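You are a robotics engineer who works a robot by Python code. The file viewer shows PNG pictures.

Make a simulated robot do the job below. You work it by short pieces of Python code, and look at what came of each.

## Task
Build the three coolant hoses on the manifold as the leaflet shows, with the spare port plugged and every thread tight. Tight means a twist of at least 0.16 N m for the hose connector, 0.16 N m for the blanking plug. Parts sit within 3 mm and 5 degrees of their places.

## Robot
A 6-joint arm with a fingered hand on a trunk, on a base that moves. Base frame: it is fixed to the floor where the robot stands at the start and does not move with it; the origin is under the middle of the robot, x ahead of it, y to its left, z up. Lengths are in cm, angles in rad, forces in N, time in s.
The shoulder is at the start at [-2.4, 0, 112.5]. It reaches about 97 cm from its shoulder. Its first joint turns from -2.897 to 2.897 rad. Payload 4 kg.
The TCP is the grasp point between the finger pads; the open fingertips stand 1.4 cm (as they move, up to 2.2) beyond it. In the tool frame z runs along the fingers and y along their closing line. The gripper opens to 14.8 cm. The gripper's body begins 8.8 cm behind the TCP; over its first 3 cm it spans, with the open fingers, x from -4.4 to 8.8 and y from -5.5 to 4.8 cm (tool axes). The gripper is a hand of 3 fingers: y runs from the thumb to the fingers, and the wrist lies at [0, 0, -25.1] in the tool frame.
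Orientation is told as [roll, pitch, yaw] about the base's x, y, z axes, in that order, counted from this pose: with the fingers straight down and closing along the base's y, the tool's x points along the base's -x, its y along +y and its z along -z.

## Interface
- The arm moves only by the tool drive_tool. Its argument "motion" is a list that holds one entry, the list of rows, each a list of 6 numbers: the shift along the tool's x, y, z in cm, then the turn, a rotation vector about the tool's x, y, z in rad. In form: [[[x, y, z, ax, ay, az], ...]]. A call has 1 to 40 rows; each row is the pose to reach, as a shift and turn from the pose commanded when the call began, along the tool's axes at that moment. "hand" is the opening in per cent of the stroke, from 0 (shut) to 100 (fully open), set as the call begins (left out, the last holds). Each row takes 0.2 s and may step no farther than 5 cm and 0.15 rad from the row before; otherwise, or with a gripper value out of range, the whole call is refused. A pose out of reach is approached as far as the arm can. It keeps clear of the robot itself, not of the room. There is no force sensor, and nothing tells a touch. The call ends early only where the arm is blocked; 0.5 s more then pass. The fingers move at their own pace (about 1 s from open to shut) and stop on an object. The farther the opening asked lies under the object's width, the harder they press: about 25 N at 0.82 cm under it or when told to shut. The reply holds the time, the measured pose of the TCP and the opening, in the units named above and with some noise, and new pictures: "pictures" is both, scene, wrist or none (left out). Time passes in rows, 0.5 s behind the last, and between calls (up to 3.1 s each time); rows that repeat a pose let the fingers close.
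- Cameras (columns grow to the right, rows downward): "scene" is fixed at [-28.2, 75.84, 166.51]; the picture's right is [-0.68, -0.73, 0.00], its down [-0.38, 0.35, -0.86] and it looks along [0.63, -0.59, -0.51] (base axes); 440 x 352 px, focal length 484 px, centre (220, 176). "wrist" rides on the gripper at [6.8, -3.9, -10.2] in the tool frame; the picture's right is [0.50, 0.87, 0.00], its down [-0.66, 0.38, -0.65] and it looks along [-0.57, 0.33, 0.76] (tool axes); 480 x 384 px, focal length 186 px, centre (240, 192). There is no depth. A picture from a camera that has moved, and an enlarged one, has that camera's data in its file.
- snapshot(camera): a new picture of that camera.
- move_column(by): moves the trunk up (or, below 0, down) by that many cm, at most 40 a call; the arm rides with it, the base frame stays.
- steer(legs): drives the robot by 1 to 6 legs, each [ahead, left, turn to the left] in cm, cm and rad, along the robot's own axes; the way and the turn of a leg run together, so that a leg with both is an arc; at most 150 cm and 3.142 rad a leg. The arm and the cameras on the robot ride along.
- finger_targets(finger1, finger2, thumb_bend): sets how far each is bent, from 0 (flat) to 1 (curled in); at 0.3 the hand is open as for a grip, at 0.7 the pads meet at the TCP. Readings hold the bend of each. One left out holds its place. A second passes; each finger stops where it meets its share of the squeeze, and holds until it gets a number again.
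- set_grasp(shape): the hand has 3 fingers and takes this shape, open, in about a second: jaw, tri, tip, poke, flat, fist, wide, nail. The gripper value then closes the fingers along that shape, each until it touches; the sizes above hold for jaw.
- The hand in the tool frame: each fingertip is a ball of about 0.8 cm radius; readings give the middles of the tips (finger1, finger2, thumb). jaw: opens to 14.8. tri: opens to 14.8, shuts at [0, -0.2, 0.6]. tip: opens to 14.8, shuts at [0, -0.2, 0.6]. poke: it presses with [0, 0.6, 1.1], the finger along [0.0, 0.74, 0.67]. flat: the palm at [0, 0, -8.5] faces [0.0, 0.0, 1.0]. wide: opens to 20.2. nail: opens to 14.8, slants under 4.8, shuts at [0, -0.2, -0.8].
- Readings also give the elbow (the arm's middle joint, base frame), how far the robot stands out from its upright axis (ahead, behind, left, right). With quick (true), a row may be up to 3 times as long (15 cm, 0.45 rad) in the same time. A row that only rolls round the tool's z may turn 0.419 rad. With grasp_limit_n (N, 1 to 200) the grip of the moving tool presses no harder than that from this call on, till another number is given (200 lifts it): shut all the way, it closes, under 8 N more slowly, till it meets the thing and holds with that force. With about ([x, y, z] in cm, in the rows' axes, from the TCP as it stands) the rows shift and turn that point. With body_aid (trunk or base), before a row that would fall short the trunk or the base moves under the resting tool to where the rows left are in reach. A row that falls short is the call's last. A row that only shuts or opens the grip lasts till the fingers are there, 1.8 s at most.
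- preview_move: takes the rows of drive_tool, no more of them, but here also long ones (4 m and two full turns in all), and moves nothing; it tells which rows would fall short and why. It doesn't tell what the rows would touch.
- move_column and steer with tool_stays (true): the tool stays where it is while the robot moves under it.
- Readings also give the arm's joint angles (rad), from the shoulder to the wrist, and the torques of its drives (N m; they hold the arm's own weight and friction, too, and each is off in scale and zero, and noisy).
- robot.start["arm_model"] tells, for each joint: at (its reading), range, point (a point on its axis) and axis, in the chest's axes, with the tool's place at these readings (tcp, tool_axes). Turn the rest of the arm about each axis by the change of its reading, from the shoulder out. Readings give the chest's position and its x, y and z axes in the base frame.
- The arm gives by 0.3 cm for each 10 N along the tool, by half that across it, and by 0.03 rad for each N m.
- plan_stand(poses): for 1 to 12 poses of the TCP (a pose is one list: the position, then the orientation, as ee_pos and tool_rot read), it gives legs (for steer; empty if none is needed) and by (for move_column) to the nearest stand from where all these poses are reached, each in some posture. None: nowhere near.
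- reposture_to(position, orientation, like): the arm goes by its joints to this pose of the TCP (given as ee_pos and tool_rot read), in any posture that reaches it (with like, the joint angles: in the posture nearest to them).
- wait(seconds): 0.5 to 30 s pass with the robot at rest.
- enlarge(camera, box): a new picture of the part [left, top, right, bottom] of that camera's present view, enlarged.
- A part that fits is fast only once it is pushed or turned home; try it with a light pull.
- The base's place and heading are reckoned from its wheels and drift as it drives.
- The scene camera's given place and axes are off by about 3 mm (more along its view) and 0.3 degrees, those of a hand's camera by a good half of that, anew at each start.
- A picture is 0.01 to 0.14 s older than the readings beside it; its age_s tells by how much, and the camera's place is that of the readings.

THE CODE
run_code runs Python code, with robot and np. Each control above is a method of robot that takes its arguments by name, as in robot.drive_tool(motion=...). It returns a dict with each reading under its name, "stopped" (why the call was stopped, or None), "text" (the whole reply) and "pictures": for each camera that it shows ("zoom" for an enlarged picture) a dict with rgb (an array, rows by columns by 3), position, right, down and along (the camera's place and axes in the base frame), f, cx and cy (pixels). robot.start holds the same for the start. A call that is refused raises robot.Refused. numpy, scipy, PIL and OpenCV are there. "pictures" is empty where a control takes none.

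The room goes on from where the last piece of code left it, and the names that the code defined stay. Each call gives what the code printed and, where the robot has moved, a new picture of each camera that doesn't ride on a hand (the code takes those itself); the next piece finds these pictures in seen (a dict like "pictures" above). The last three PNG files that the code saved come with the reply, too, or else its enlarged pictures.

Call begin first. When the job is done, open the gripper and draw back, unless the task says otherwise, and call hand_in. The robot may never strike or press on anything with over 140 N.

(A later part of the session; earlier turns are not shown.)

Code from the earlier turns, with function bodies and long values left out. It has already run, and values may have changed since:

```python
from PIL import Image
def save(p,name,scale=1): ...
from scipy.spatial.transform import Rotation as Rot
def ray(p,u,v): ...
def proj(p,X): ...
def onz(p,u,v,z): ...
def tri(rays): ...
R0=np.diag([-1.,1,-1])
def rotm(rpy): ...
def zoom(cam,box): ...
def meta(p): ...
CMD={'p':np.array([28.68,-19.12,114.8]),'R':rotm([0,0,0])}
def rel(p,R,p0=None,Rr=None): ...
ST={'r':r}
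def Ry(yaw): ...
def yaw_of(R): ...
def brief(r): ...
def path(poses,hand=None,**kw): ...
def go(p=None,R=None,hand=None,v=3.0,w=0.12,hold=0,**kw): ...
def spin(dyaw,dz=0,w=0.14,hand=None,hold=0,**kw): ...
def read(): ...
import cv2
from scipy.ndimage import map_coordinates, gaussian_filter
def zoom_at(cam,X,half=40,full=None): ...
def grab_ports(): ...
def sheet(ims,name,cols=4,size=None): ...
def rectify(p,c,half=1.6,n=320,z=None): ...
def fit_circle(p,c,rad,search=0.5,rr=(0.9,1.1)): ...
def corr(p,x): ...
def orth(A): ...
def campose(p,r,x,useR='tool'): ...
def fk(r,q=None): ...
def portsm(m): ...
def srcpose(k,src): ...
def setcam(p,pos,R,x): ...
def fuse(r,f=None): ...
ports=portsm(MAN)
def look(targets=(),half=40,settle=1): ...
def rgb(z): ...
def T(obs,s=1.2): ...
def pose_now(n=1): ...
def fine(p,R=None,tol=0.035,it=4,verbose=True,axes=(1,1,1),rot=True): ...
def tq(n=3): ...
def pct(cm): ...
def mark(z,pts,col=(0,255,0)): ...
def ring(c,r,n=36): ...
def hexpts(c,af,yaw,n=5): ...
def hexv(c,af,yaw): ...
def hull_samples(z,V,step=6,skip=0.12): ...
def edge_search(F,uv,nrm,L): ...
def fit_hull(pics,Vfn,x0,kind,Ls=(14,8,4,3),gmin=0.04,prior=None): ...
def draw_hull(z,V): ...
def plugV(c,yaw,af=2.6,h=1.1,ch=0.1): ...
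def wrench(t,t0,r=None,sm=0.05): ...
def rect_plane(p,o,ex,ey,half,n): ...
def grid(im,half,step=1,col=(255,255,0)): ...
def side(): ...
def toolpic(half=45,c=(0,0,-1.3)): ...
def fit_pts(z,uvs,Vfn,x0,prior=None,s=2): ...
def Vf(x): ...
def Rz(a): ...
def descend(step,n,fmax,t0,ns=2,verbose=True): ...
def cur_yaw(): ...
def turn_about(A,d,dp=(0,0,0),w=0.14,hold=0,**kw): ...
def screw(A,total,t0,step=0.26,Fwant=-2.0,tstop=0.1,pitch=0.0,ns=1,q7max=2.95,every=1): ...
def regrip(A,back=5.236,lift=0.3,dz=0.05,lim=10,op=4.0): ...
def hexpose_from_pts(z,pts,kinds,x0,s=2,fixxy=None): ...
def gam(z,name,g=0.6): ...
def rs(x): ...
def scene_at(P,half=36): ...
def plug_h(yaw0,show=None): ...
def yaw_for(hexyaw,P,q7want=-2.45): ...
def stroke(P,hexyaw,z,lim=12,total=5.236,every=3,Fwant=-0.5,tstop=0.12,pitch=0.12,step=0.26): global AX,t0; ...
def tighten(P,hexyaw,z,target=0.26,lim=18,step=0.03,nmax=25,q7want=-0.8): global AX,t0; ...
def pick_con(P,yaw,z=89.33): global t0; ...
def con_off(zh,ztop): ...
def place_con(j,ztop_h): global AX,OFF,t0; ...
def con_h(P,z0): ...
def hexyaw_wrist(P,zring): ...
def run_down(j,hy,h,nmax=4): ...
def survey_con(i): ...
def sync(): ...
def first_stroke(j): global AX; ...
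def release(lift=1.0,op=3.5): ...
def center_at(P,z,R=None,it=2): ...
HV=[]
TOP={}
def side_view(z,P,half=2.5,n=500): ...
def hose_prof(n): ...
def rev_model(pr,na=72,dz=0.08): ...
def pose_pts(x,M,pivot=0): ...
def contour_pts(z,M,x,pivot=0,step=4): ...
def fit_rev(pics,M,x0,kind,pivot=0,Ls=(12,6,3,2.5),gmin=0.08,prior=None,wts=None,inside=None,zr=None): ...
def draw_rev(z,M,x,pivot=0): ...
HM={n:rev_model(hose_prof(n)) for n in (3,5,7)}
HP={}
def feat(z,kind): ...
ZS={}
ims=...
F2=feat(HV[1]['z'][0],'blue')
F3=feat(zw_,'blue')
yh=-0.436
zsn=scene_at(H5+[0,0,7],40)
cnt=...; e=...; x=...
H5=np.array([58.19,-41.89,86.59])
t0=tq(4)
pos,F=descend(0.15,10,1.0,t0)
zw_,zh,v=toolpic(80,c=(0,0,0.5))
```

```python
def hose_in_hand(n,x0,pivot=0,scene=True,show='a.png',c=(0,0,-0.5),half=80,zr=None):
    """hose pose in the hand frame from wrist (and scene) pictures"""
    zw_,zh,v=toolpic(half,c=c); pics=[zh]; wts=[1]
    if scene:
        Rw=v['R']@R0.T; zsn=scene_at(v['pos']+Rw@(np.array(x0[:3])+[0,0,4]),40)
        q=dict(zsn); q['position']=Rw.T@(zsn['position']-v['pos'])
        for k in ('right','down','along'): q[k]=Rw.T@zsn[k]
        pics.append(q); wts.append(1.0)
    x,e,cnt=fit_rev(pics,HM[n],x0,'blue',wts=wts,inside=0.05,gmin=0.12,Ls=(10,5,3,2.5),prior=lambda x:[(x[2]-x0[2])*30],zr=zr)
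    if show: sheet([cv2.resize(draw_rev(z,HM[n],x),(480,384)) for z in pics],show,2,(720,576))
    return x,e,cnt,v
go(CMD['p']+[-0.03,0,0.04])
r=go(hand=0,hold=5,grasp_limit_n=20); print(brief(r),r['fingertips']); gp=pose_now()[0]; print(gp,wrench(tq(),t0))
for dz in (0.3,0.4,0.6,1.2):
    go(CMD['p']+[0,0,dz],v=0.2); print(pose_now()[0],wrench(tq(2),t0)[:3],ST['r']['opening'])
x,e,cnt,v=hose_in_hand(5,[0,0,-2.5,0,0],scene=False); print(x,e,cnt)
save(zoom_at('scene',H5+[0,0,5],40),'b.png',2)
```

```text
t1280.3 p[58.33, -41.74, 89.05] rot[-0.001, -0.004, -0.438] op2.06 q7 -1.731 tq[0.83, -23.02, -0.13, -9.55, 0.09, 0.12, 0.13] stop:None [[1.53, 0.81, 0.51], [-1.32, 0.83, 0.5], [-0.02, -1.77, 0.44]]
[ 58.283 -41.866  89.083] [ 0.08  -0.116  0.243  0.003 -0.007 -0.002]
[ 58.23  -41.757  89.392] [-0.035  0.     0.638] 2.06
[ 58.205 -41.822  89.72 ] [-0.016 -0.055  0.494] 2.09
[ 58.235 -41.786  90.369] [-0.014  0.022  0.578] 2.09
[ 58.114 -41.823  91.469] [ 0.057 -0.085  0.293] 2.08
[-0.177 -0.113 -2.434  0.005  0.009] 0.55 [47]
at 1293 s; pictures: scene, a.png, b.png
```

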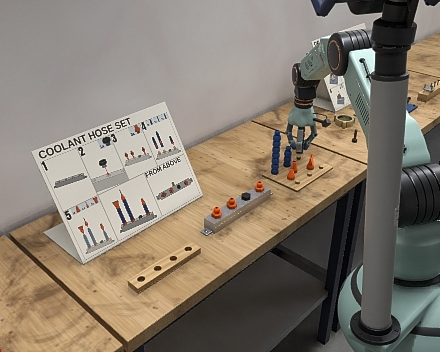

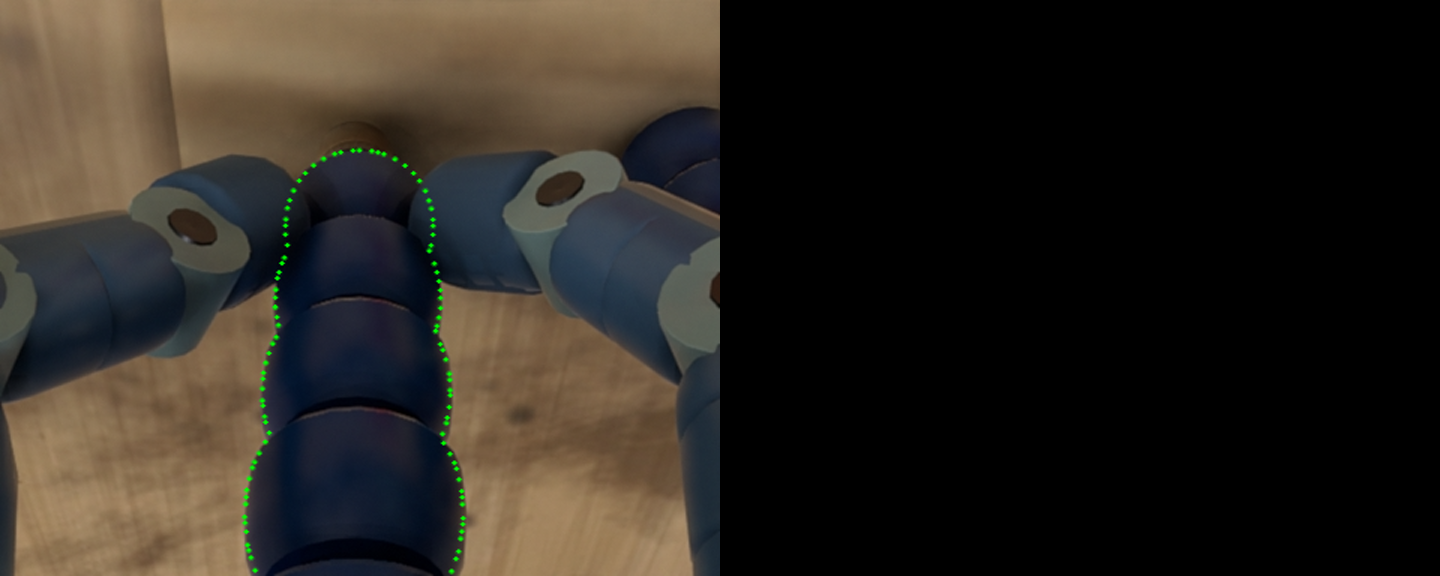

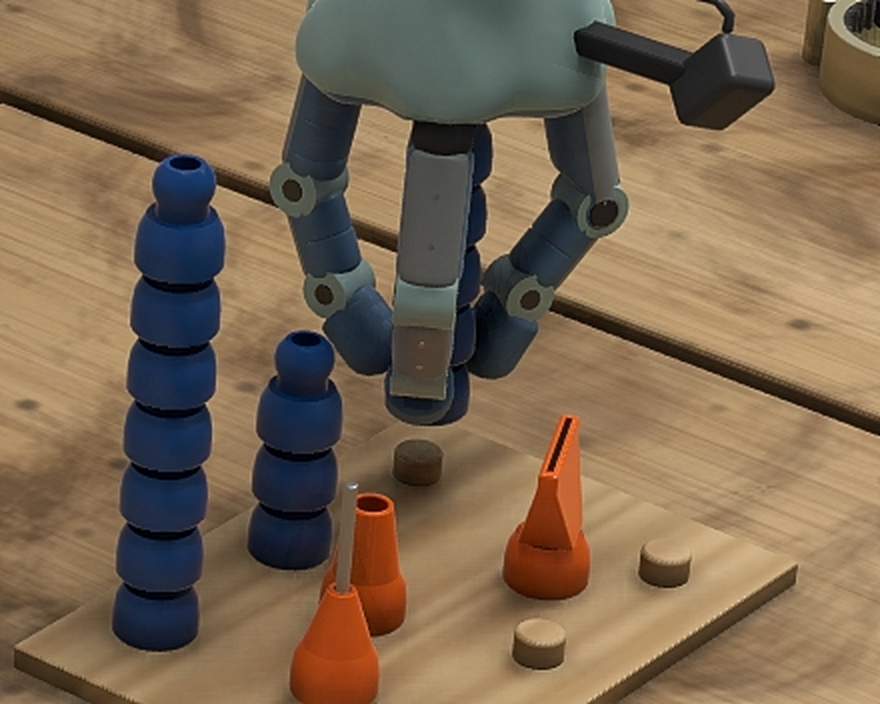

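```python
go([*CMD['p'][:2],108],v=1.5)
go([50,-20,108],Ry(0.2),v=2.5)
go([*ports[0,:2],106],Ry(0.82),v=2.5)
go([*ports[0,:2],96.5],v=1.2); sync(); 
pos,R=fine([*ports[0,:2],96.0],Ry(0.82),it=2)
x,e,cnt,v=hose_in_hand(5,[-0.1,-0.1,-2.48,0,0]); print(x,e,cnt,v['pos'],brief(ST['r']))
```

```text
sync [ 0.162 -0.105 -0.076] [-6.1 -4.2  1.5]
  err [-0.165  0.1   -0.427] [ 6.1  4.2 -1.5]
  err [-0.096 -0.07  -0.021] [-1.7 -1.4 -1.6]
  err [-0.017  0.054  0.018] [-1.8 -1.8 -0.3]
[-0.166 -0.132 -2.468 -0.003  0.013] 0.4 [68, 73] [50.177  3.192 95.98 ] t1305.8 p[50.2, 3.22, 96.06] rot[0.002, 0.0, 0.821] op2.11 q7 -2.086 tq[-1.45, -16.38, -0.23, -8.49, 0.08, 0.12, 0.13] stop:None
at 1306 s; pictures: scene, a.png
```

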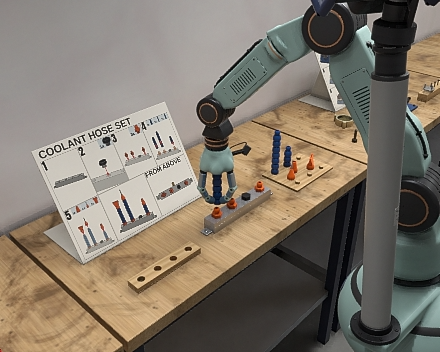

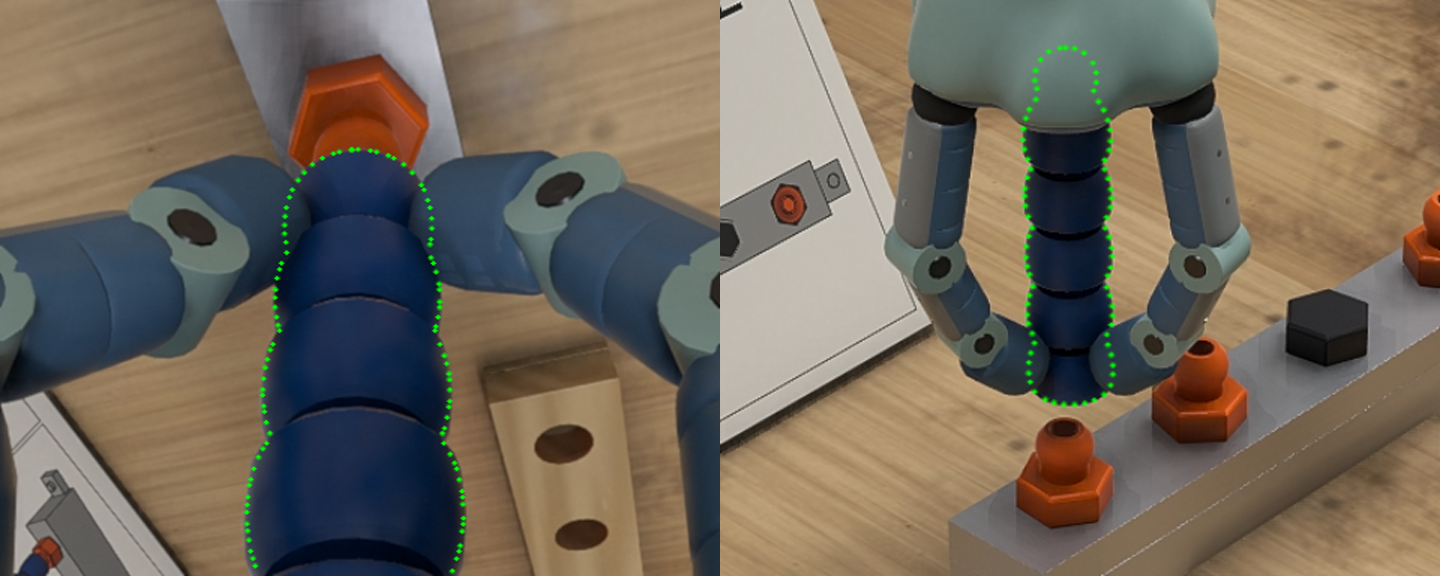

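```python
def align_held(x,P,zb,yaw,it=3):
    """put the held part's base (hand-frame pose x) over P at height zb, axis vertical"""
    Rw=Rz(yaw)@Rot.from_rotvec([-x[3],-x[4],0]).as_matrix()
    p=np.array([P[0],P[1],zb])-Rw@np.array(x[:3])
    pos,R=pose_now(); go(CMD['p']+(p-pos),Rw@R0@R.T@CMD['R'],v=0.6)
    pos,R=fine(p,Rw@R0,it=it,verbose=False); print('align err',pos-p,(Rot.from_matrix(R@(Rw@R0).T).as_rotvec()*1e3).round(1))
    return pos,R
def press(step,n,fmax,t0,zb_off,lat=0.008,zstop=None):
    dp=np.zeros(3); Fp=0
    for i in range(n):
        go(CMD['p']+dp+[0,0,-step],v=max(step/2,0.05)); t=tq(2); F=wrench(t,t0); pos=fuse(ST['r'])[0]
        dp=np.clip(-F[:3]*[lat,lat,0],-0.04,0.04)
        print(f"cz {CMD['p'][2]:.2f} pos {pos} base z {pos[2]+zb_off:.2f} F {F[:3].round(1)} op {ST['r']['opening']}")
        if -F[2]>fmax: break
        if zstop and pos[2]+zb_off<zstop: break
    return pos,F
XH=x.copy()
align_held(XH,ports[0],92.3,0.82)
t0=tq(5)
press(0.15,16,14,t0,XH[2])
save(zoom_at('scene',ports[0]+[0,0,4],30),'b.png',2)
```

```text
align err [-0.02  -0.008 -0.003] [ 2.2 -2.5  1.4]
cz 94.73 pos [50.16   3.403 94.577] base z 92.11 F [-0.  -0.1  0. ] op 2.11
cz 94.58 pos [50.211  3.427 94.485] base z 92.02 F [-0.1 -0.1  0.2] op 2.11
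cz 94.43 pos [50.158  3.366 94.352] base z 91.88 F [-0.  -0.  -0.1] op 2.17
cz 94.28 pos [50.174  3.431 94.185] base z 91.72 F [-0.1 -0.1  0.1] op 2.17
cz 94.13 pos [50.158  3.42  94.115] base z 91.65 F [ 0.  -0.   0.1] op 2.14
cz 93.98 pos [50.231  3.363 93.877] base z 91.41 F [ 0.5 -0.2 -0.5] op 2.14
cz 93.83 pos [50.197  3.344 93.669] base z 91.20 F [ 0.2 -0.2  0.3] op 2.14
cz 93.68 pos [50.178  3.36  93.506] base z 91.04 F [ 0.  -0.1  0.4] op 2.14
cz 93.53 pos [50.201  3.364 93.455] base z 90.99 F [-0.1 -0.1  0.4] op 2.14
cz 93.38 pos [50.152  3.483 93.265] base z 90.80 F [0.8 0.2 0.6] op 2.17
cz 93.23 pos [50.176  3.448 93.173] base z 90.71 F [ 0.2 -0.  -0. ] op 2.18
cz 93.08 pos [50.171  3.407 93.203] base z 90.73 F [ 0.5 -0.2 -6.5] op 2.2
cz 92.93 pos [50.181  3.412 93.204] base z 90.74 F [ 0.5  0.  -8.1] op 2.21
cz 92.78 pos [50.164  3.375 93.152] base z 90.68 F [  0.8   0.1 -13.6] op 2.22
cz 92.63 pos [50.218  3.394 93.19 ] base z 90.72 F [  2.8  -1.2 -16.1] op 2.25
at 1339 s; pictures: scene, b.png
```

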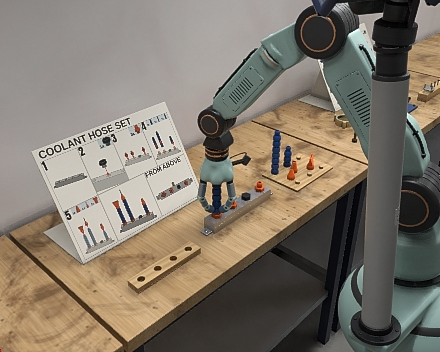

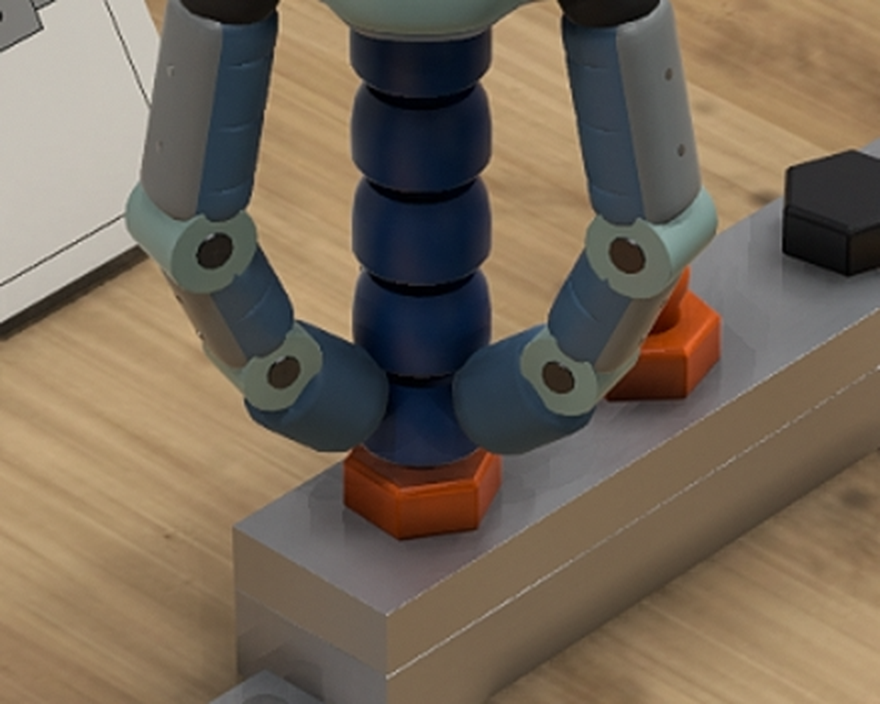

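```python
def press2(step,n,fmax,t0,zb_off,lat=0.006):
    dp=np.zeros(3); z0=fuse(ST['r'])[0][2]; Fp=None
    for i in range(n):
        go(CMD['p']+dp+[0,0,-step],v=step); t=tq(2); F=wrench(t,t0); pos=fuse(ST['r'])[0]
        dp=np.clip(-F[:3]*[lat,lat,0],-0.04,0.04)
        print(f"cz {CMD['p'][2]:.2f} pos {pos} base z {pos[2]+zb_off:.2f} F {F[:3].round(1)} op {ST['r']['opening']}")
        if -F[2]>fmax: break
        if Fp is not None and -F[2]<Fp-3: print('gave'); break
        Fp=-F[2]
    return pos,F
press2(0.12,10,38,t0,XH[2])
save(zoom_at('scene',ports[0]+[0,0,4],30),'b.png',2)
```

```text
cz 92.51 pos [50.155  3.362 93.153] base z 90.68 F [  1.5  -0.1 -18.8] op 2.25
cz 92.39 pos [50.235  3.489 93.165] base z 90.70 F [  2.9  -1.3 -21. ] op 2.25
cz 92.27 pos [50.203  3.474 93.127] base z 90.66 F [  1.8  -0.1 -23.7] op 2.25
cz 92.15 pos [50.222  3.47  93.125] base z 90.66 F [ -1.7   0.1 -29.2] op 2.25
cz 92.03 pos [50.256  3.475 93.165] base z 90.70 F [  1.7   0.4 -29.3] op 2.25
cz 91.91 pos [50.191  3.507 93.068] base z 90.60 F [  2.2   0.4 -31.8] op 2.26
cz 91.79 pos [50.117  3.446 93.032] base z 90.56 F [  2.6   0.4 -36.9] op 2.26
cz 91.67 pos [50.046  3.462 92.993] base z 90.52 F [ -1.1   0.3 -39.2] op 2.28
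at 1351 s; pictures: scene, b.png
```

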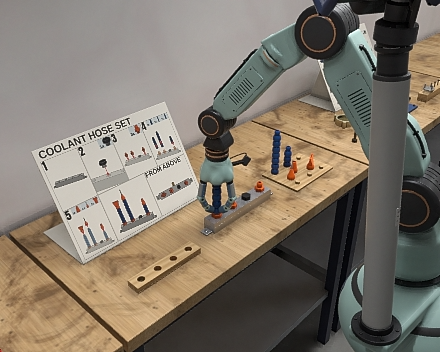

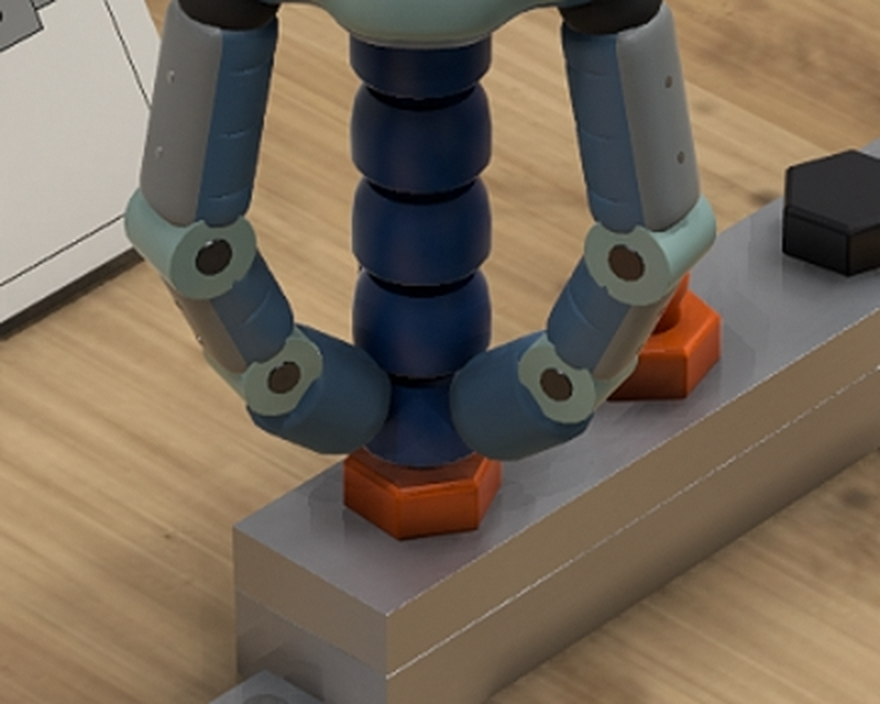

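```python
def unload(t0,target=0.0):
    for i in range(8):
        F=wrench(tq(2),t0); e=target-F[2]
        if abs(e)<1.5: break
        go(CMD['p']+np.array([*np.clip(-F[:2]*0.008,-.05,.05),np.clip(e*0.028,-0.4,0.4)]),v=0.2)
    print('unloaded',CMD['p'][2].round(2),fuse(ST['r'])[0],F[:3].round(1))
def pull(t0,fmax=6,n=7,step=0.08):
    z0=fuse(ST['r'])[0][2]
    for i in range(n):
        go(CMD['p']+[0,0,step]); F=wrench(tq(2),t0); pos=fuse(ST['r'])[0]; print(f"pull cz {CMD['p'][2]:.2f} pos {pos} F {F[:3].round(1)} op {ST['r']['opening']}")
        if F[2]>fmax: return True
    return False
za=zoom_at('scene',ports[0]+[0,0,4],30)
unload(t0); ok=pull(t0); print(ok)
zb=zoom_at('scene',ports[0]+[0,0,4],30)
sheet([za['rgb'],zb['rgb']],'a.png',2,(770,616))
```

```text
unloaded 93.26 [50.172  3.42  93.081] [-2.4 -2.4 -0.5]
pull cz 93.34 pos [50.233  3.425 93.123] F [-0.7 -0.5 -0.6] op 2.22
pull cz 93.42 pos [50.252  3.415 93.133] F [0.  0.  2.4] op 2.16
pull cz 93.50 pos [50.255  3.413 93.198] F [0.9 0.3 5.7] op 2.15
pull cz 93.58 pos [50.255  3.413 93.198] F [1.  0.5 5.8] op 2.15
pull cz 93.66 pos [50.16   3.531 93.231] F [-1.2 -1.7  9.1] op 2.15
True
at 1368 s; pictures: scene, a.png
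```

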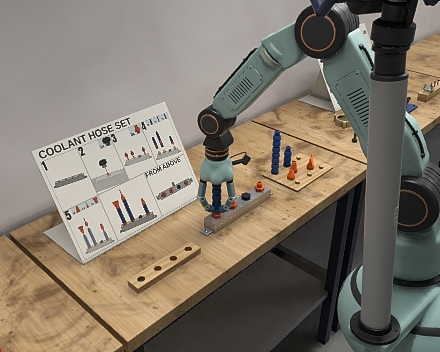

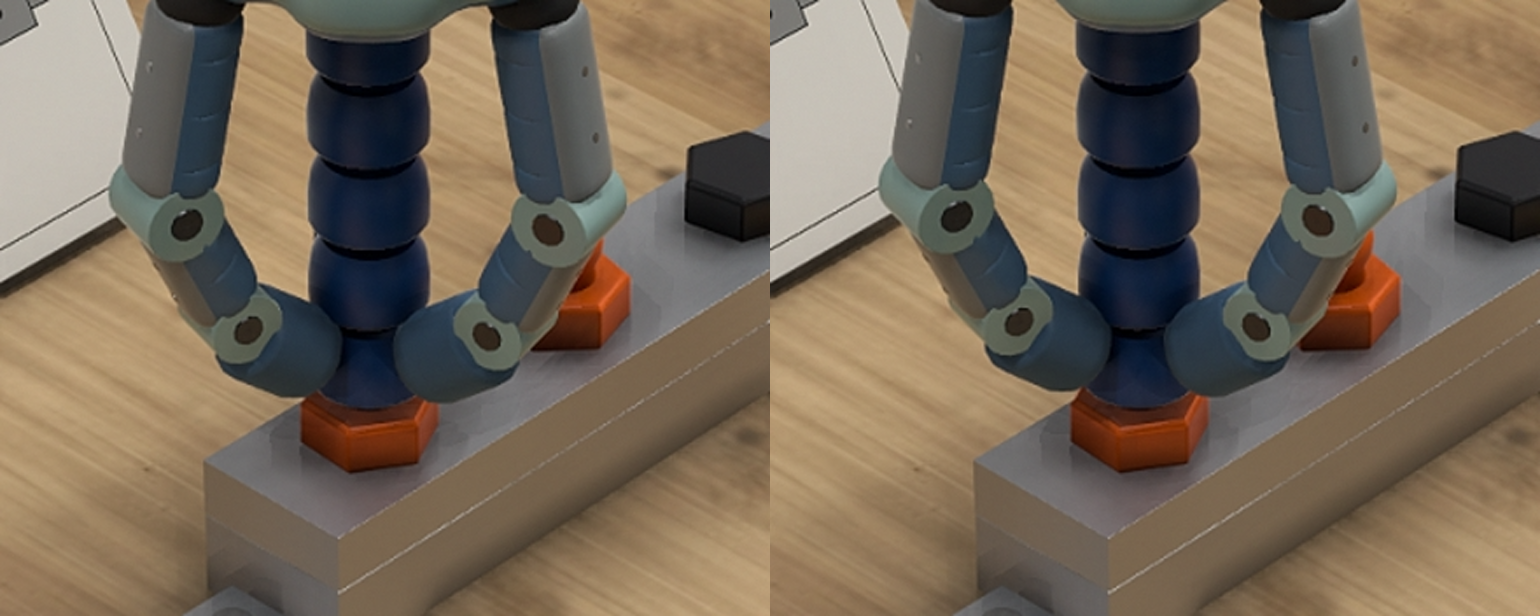

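```python
unload(t0)
go(hand=pct(4.5),hold=4,grasp_limit_n=200)
go(CMD['p']+[0,0,14],v=1.2); sync()
def hose_on(j,n,show=None,zb=90.72,extra=()):
    zsn=scene_at(ports[j]+[0,0,2+n],44)
    x,e,cnt=fit_rev([zsn,*extra],HM[n],[*ports[j,:2],zb,0,0],'blue',inside=0.05,gmin=0.1,Ls=(6,3,2.5),prior=lambda x:[(x[0]-ports[j,0])*100,(x[1]-ports[j,1])*100])
    if show: sheet([cv2.resize(draw_rev(z,HM[n],x),(480,384)) for z in [zsn,*extra]],show,2,(720,576))
    return x,e,cnt
go(CMD['p']+[0,0,3],Ry(0.82),hand=pct(8)); zw_,zh,v=toolpic(70,c=(0,0,-12))
print(hose_on(0,5,'a.png',extra=[zw_]))
go([52,14,110],Ry(-0.52),hand=100)
v=look([np.array([68.,14,93])],60); save(v['full'],'b.png',2)
```

```text
unloaded 93.31 [50.2    3.528 93.172] [-0.5 -0.4  0.2]
sync [ 0.061  0.18  -0.143] [5.8 0.3 0.5]
(array([50.186,  3.225, 90.782, -0.006,  0.003]), 0.47, [108, 82])
at 1381 s; pictures: scene, a.png, b.png
```

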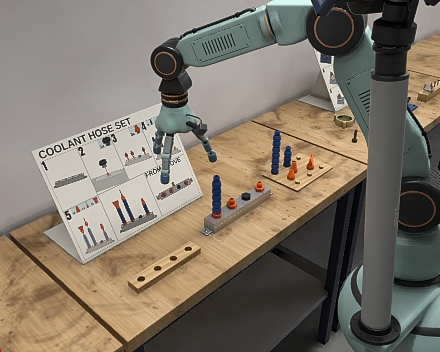

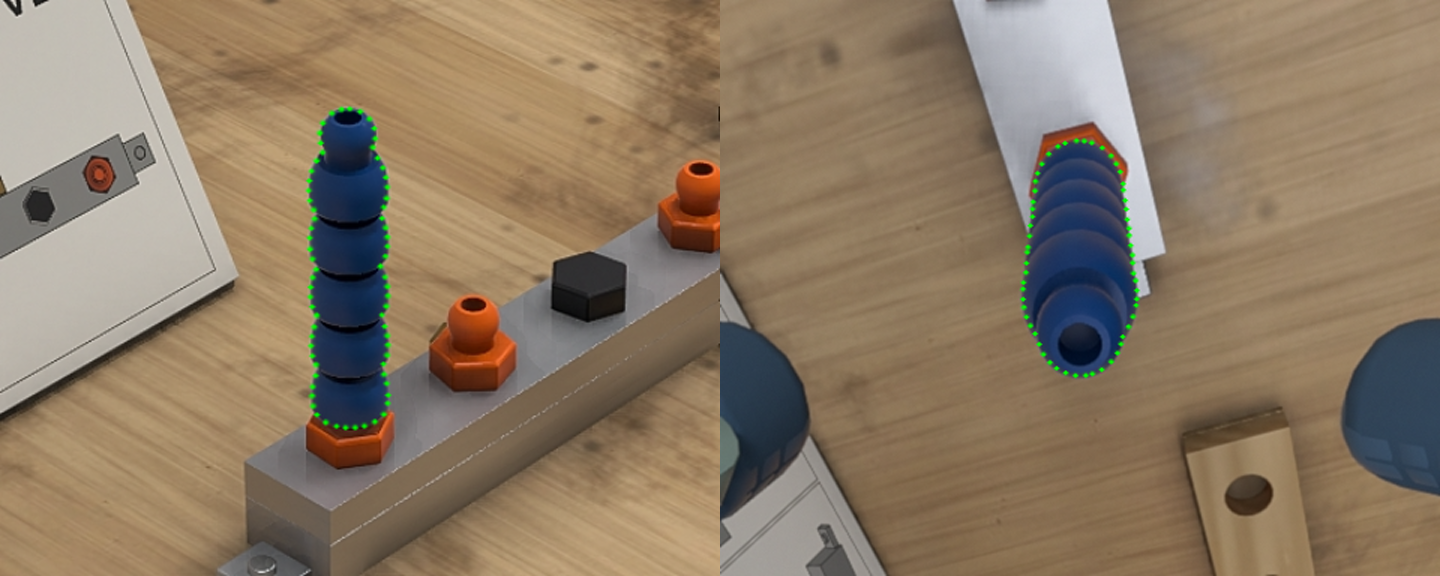

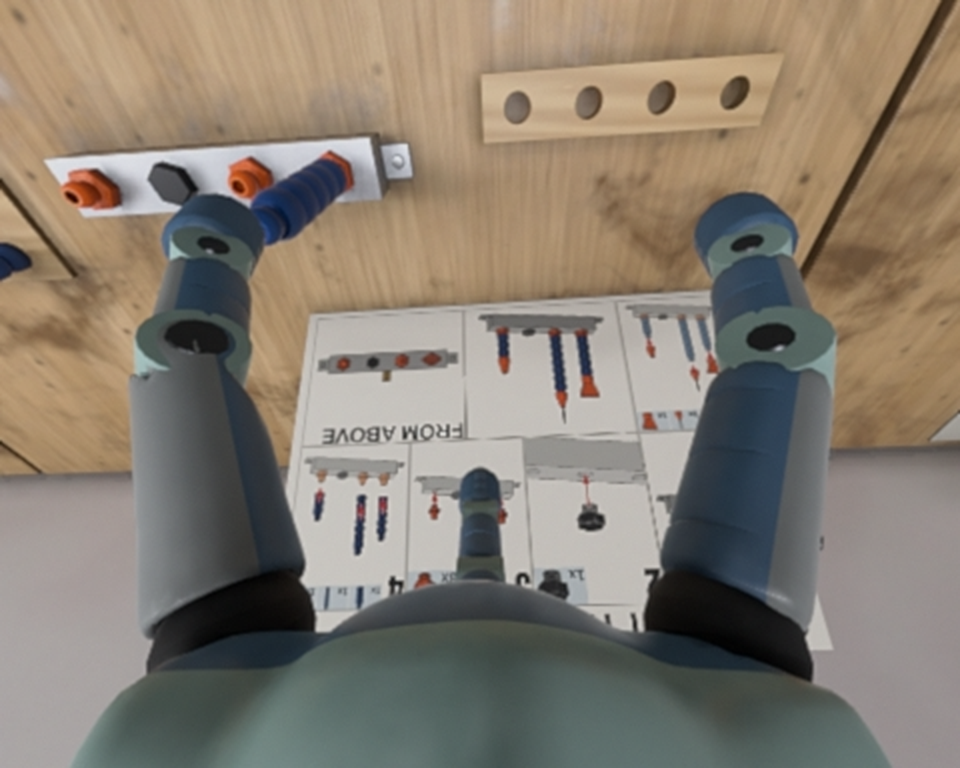

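```python
za=zoom('wrist',[229,150,309,214]); zb=zoom('wrist',[154,150,234,214])
# rectify each panel by its frame corners
def rect_panel(z,box,corners,name,W=1000,H=1000):
    s=480/(box[2]-box[0]); src=np.array([((u/2-box[0])*s-.5,(v_/2-box[1])*s-.5) for u,v_ in corners],np.float32)
    Hm=cv2.getPerspectiveTransform(src,np.array([(0,0),(W,0),(W,H),(0,H)],np.float32))
    im=cv2.warpPerspective(np.asarray(z['rgb']).astype(np.uint8),Hm,(W,H),flags=cv2.INTER_CUBIC); Image.fromarray(im).save(name); return im
LF=rect_panel(za,[229,150,309,214],[(631,432),(467,437),(465,310),(614,301)],'a.png',1100,1100)
rect_panel(zb,[154,150,234,214],[(465,437),(304,442),(317,320),(463,310)],'b.png',1000,1000);
```

```text
at 1381 s; pictures: a.png, b.png
```

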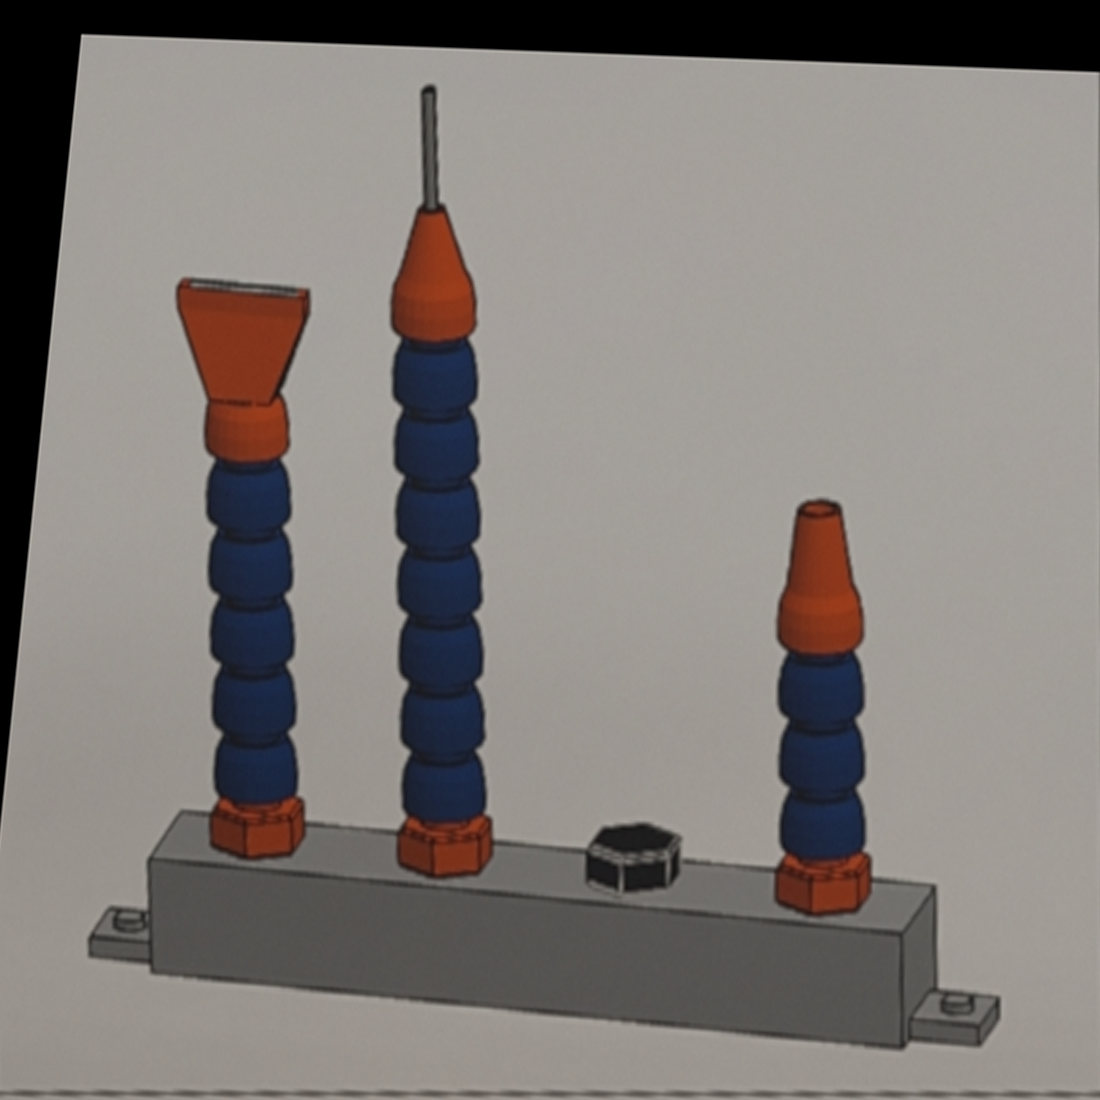

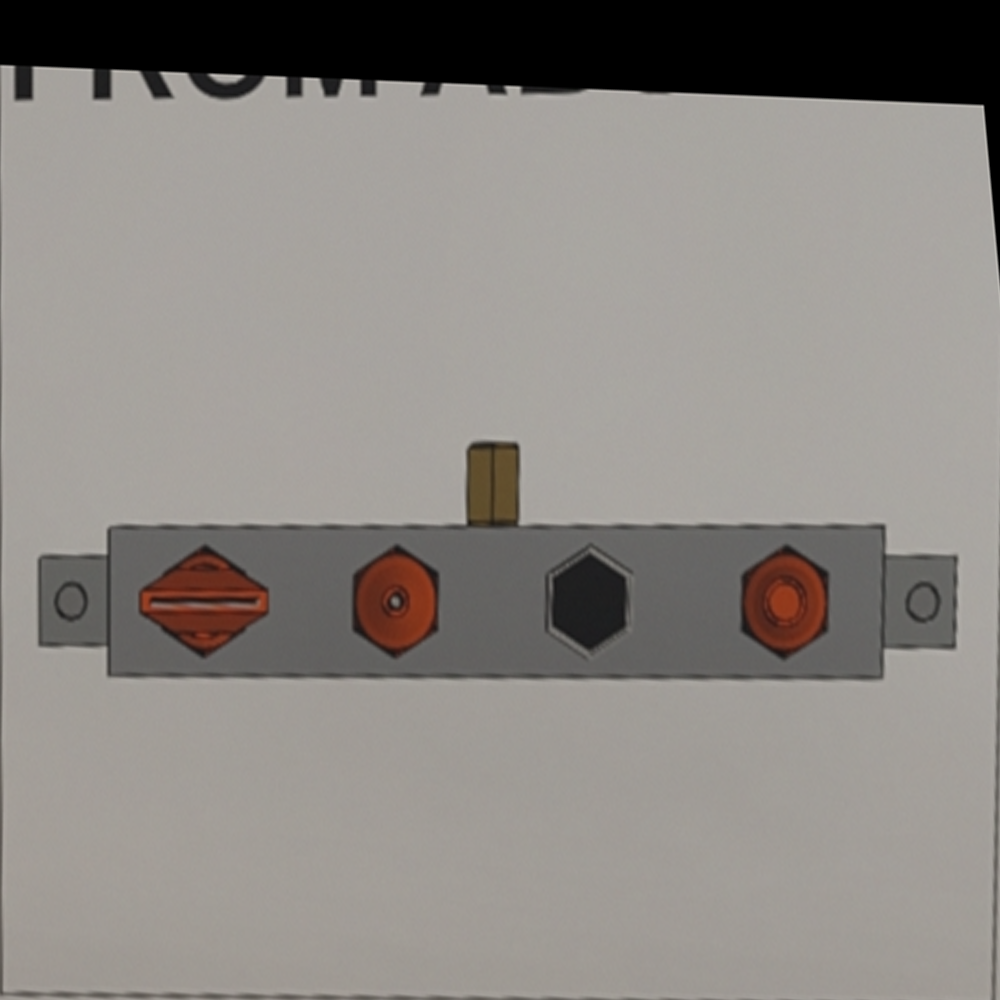

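```python
def approach_hose(P,n,yaw,zfree):
    global t0
    go([*CMD['p'][:2],zfree],v=2); 
    go([P[0],P[1],zfree],Ry(yaw),hand=pct(4.2),v=3); sync()
    ztop=P[2]+2*n+1.08
    go([P[0],P[1],ztop+2.8],Ry(yaw),v=1.5)
    pos,R=fine([P[0],P[1],ztop+2.8],Ry(yaw),it=2,verbose=False)
    zw_,zh,v=toolpic(60,c=(0,0,-4)); zsn=scene_at(P+[0,0,n+2],40)
    x,e,cnt=fit_rev([zw_,zsn],HM[n],[*P,0,0],'blue',wts=[1,2],inside=0.05,gmin=0.05,prior=lambda x:[x[3]*3000,x[4]*3000,(x[2]-86.6)*100]); print(x,e,cnt,v['pos'])
    sheet([draw_rev(zw_,HM[n],x),cv2.resize(draw_rev(zsn,HM[n],x),(480,384))],'a.png',2,(720,576))
    return x[:3]
H7=approach_hose(np.array([57.47,-28.9,86.6]),7,-0.66,112)
```

```text
sync [-0.305  0.037  0.221] [-3.6  3.1 -2.9]
[ 57.383 -28.804  86.642  -0.001   0.002] 0.5 [101, 130] [ 57.501 -28.838 104.441]
at 1391 s; pictures: scene, a.png
```

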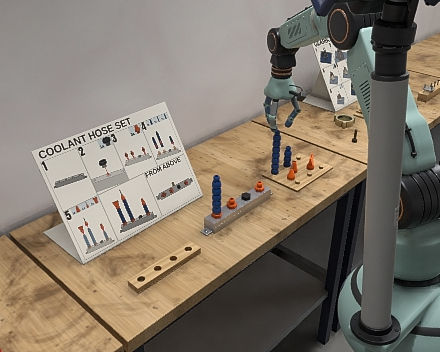

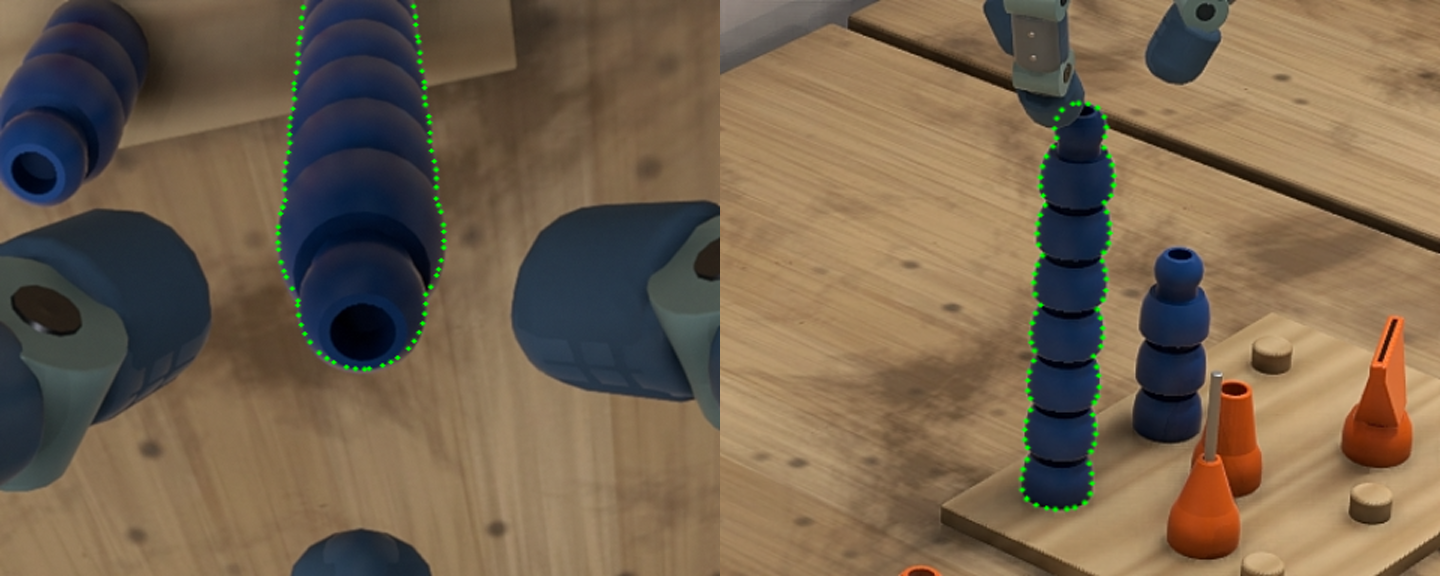

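```python
H7=np.array([57.43,-28.85,86.6])
pos=pose_now()[0]
go(CMD['p']+[*(H7[:2]-pos[:2]),-5],v=1.2,hand=pct(3.8))
go([*CMD['p'][:2],94.0],v=0.9); pos,R=fine([*H7[:2],93.8],Ry(-0.66),it=2)
t0=tq(4)
pos,F=descend(0.12,9,0.8,t0)
go(CMD['p']+[0,0,0.04])
x,e,cnt,v=hose_in_hand(7,[0,0,-6.47,0,0],scene=False,c=(0,0,-1),show='c.png'); print('before grip',x,e,cnt)
r=go(hand=0,hold=5,grasp_limit_n=20); print(brief(r),r['fingertips']); gp=pose_now()[0]; print(gp,wrench(tq(),t0))
for dz in (0.3,0.4,0.6,1.2):
    go(CMD['p']+[0,0,dz],v=0.2); print(pose_now()[0],wrench(tq(2),t0)[:3],ST['r']['opening'])
x,e,cnt,v=hose_in_hand(7,[0,0,-6.47,0,0],scene=True,c=(0,0,-1)); print(x,e,cnt)
```

```text
err [ 0.06   0.02  -0.088] [-3.2  2.7  2.2]
  err [ 0.057  0.02  -0.093] [-3.2  2.8  2.2]
  err [-0.036  0.047  0.073] [-3.1  2.8  2.3]
93.74 [ 57.442 -28.895  93.619] [-0.053 -0.045  0.128 -0.001] 3.82
93.62 [ 57.541 -28.849  93.487] [-0.065 -0.026  0.125  0.008] 3.82
93.5 [ 57.539 -28.891  93.318] [-0.063 -0.123  0.084 -0.002] 3.82
93.38 [ 57.425 -28.774  93.276] [ 0.026 -0.053 -0.036  0.012] 3.82
93.26 [ 57.472 -28.828  93.171] [-0.034 -0.026  0.056  0.004] 3.82
93.14 [ 57.488 -28.882  93.07 ] [-0.048 -0.006 -0.635  0.015] 3.82
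93.02 [ 57.448 -28.844  92.973] [-0.091 -0.189 -3.222 -0.003] 3.82
before grip [-0.054  0.061 -6.47   0.001  0.005] 0.47 [75]
t1413.8 p[57.36, -29.15, 92.86] rot[0.004, 0.0, -0.662] op2.0 q7 -1.319 tq[-0.2, -19.67, -0.04, -8.69, 0.17, -0.02, 0.11] stop:None [[1.54, 0.96, 0.49], [-1.41, 0.91, 0.48], [-0.01, -1.61, 0.52]]
[ 57.416 -29.009  92.941] [ 0.582  0.099 -1.436  0.002 -0.018  0.006]
[ 57.423 -28.845  93.25 ] [ 0.023 -0.058  0.935] 2.0
[ 57.515 -28.889  93.644] [-0.047 -0.067  0.912] 2.0
[ 57.48  -28.916  94.19 ] [ 0.087 -0.12   0.873] 2.0
[ 57.5   -28.971  95.421] [ 0.133 -0.097  0.72 ] 2.0
[-0.056  0.093 -6.448  0.001  0.01 ] 0.43 [56, 73]
at 1426 s; pictures: scene, c.png, a.png
```

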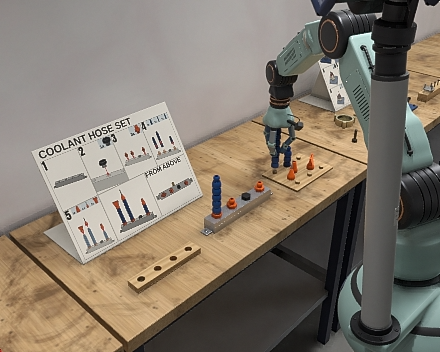

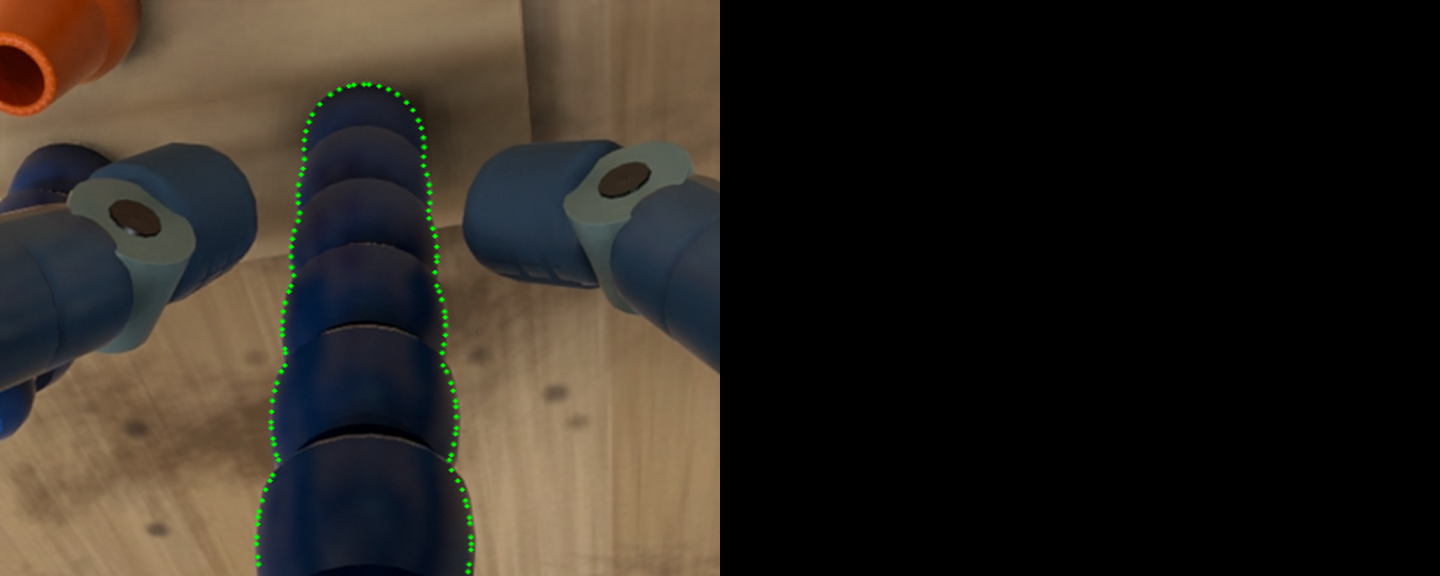

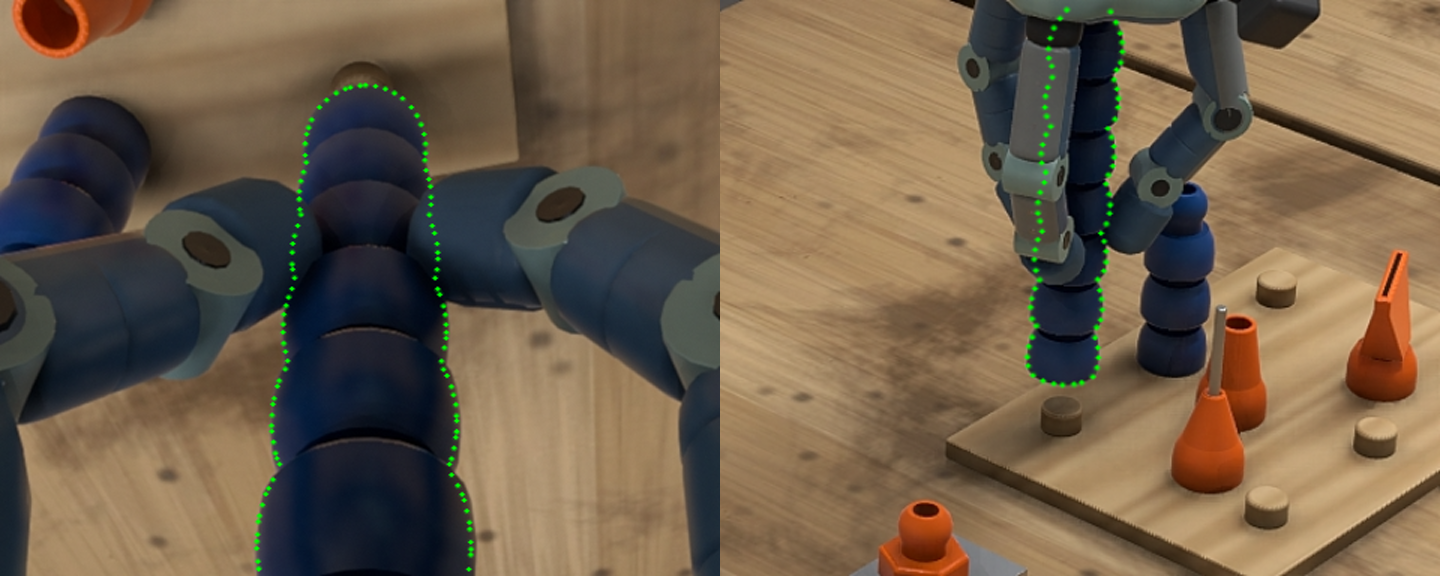

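```python
go([*CMD['p'][:2],107],v=1.5)
go([*ports[1,:2],107],Ry(0.26),v=2.5); sync()
go([*ports[1,:2],100],Ry(0.26),v=1.2)
pos,R=fine([*ports[1,:2],100.0],Ry(0.26),it=1)
x,e,cnt,v=hose_in_hand(7,[-0.05,0.09,-6.45,0,0.01],c=(0,0,-1)); print(x,e,cnt,v['pos'],brief(ST['r']))
```

```text
sync [ 0.13  -0.157 -0.084] [-4.1 -2.8  1.9]
  err [ 0.117 -0.087  0.009] [-8.7  1.1 -1.2]
  err [-0.064 -0.037  0.039] [-2.8 -5.7 -0.6]
[-0.085  0.063 -6.348  0.     0.004] 0.48 [70, 101] [50.56  -2.715 99.963] t1435.1 p[50.59, -2.74, 99.92] rot[0.005, 0.007, 0.26] op2.0 q7 -1.679 tq[-1.21, -15.56, -0.12, -9.14, 0.08, 0.14, 0.14] stop:None
at 1435 s; pictures: scene, a.png
```

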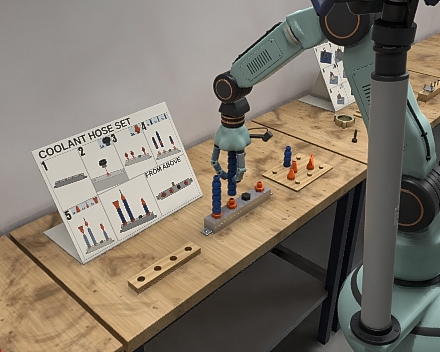

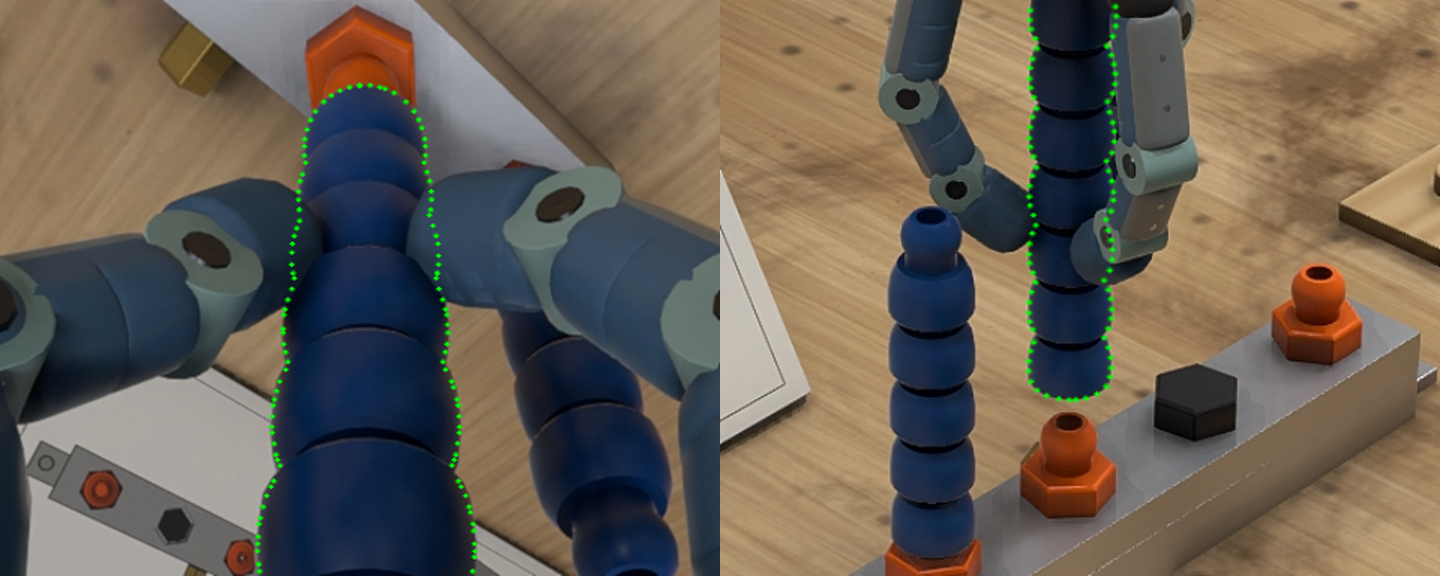

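```python
XH=x.copy()
align_held(XH,ports[1],92.3,0.26)
t0=tq(5)
pos,F=press(0.15,16,3,t0,XH[2])
print('--'); press2(0.15,8,24,t0,XH[2])
za=zoom_at('scene',ports[1]+[0,0,4],30)
print(hose_on(1,7))
```

```text
align err [-0.002 -0.01  -0.041] [ 1.5 -3.4 -0.2]
cz 98.49 pos [50.659 -2.819 98.502] base z 92.15 F [-0.  -0.  -0.1] op 2.0
cz 98.34 pos [50.546 -2.786 98.265] base z 91.92 F [-0.1 -0.  -0.1] op 2.01
cz 98.19 pos [50.623 -2.766 98.208] base z 91.86 F [-0.  -0.1  0.2] op 2.0
cz 98.04 pos [50.549 -2.741 97.93 ] base z 91.58 F [-0.2  0.1  0. ] op 2.03
cz 97.89 pos [50.552 -2.734 97.848] base z 91.50 F [-0.1 -0.1  0.1] op 2.03
cz 97.74 pos [50.561 -2.749 97.73 ] base z 91.38 F [-0.  0. -0.] op 2.0
cz 97.59 pos [50.538 -2.752 97.547] base z 91.20 F [-0.1  0.   0.1] op 1.99
cz 97.44 pos [50.618 -2.697 97.433] base z 91.08 F [-0.   0.1  0.2] op 1.99
cz 97.29 pos [50.541 -2.725 97.3  ] base z 90.95 F [-0.1  0.1  0.1] op 1.99
cz 97.14 pos [50.561 -2.747 97.127] base z 90.78 F [ 0.  -0.3 -3.7] op 1.99
--
cz 96.99 pos [50.552 -2.75  97.126] base z 90.78 F [ 0.3 -0.1 -5.7] op 2.0
cz 96.84 pos [50.546 -2.747 97.126] base z 90.78 F [ 0.2 -0.3 -8.8] op 2.06
cz 96.69 pos [50.537 -2.842 97.116] base z 90.77 F [  0.7   0.1 -13.8] op 1.97
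cz 96.54 pos [50.528 -2.862 97.109] base z 90.76 F [  1.1   0.1 -16.3] op 2.1
cz 96.39 pos [50.515 -2.865 97.109] base z 90.76 F [  1.4   0.1 -19.1] op 2.11
cz 96.24 pos [50.591 -2.857 97.083] base z 90.73 F [  1.4   0.2 -21.8] op 2.11
cz 96.09 pos [50.56  -2.79  97.034] base z 90.69 F [ -0.3  -1.4 -27. ] op 2.11
(array([50.499, -2.753, 90.75 ,  0.006,  0.011]), 0.51, [97])
at 1475 s; pictures: scene, 2650_zoom.png, 2652_zoom.png
```

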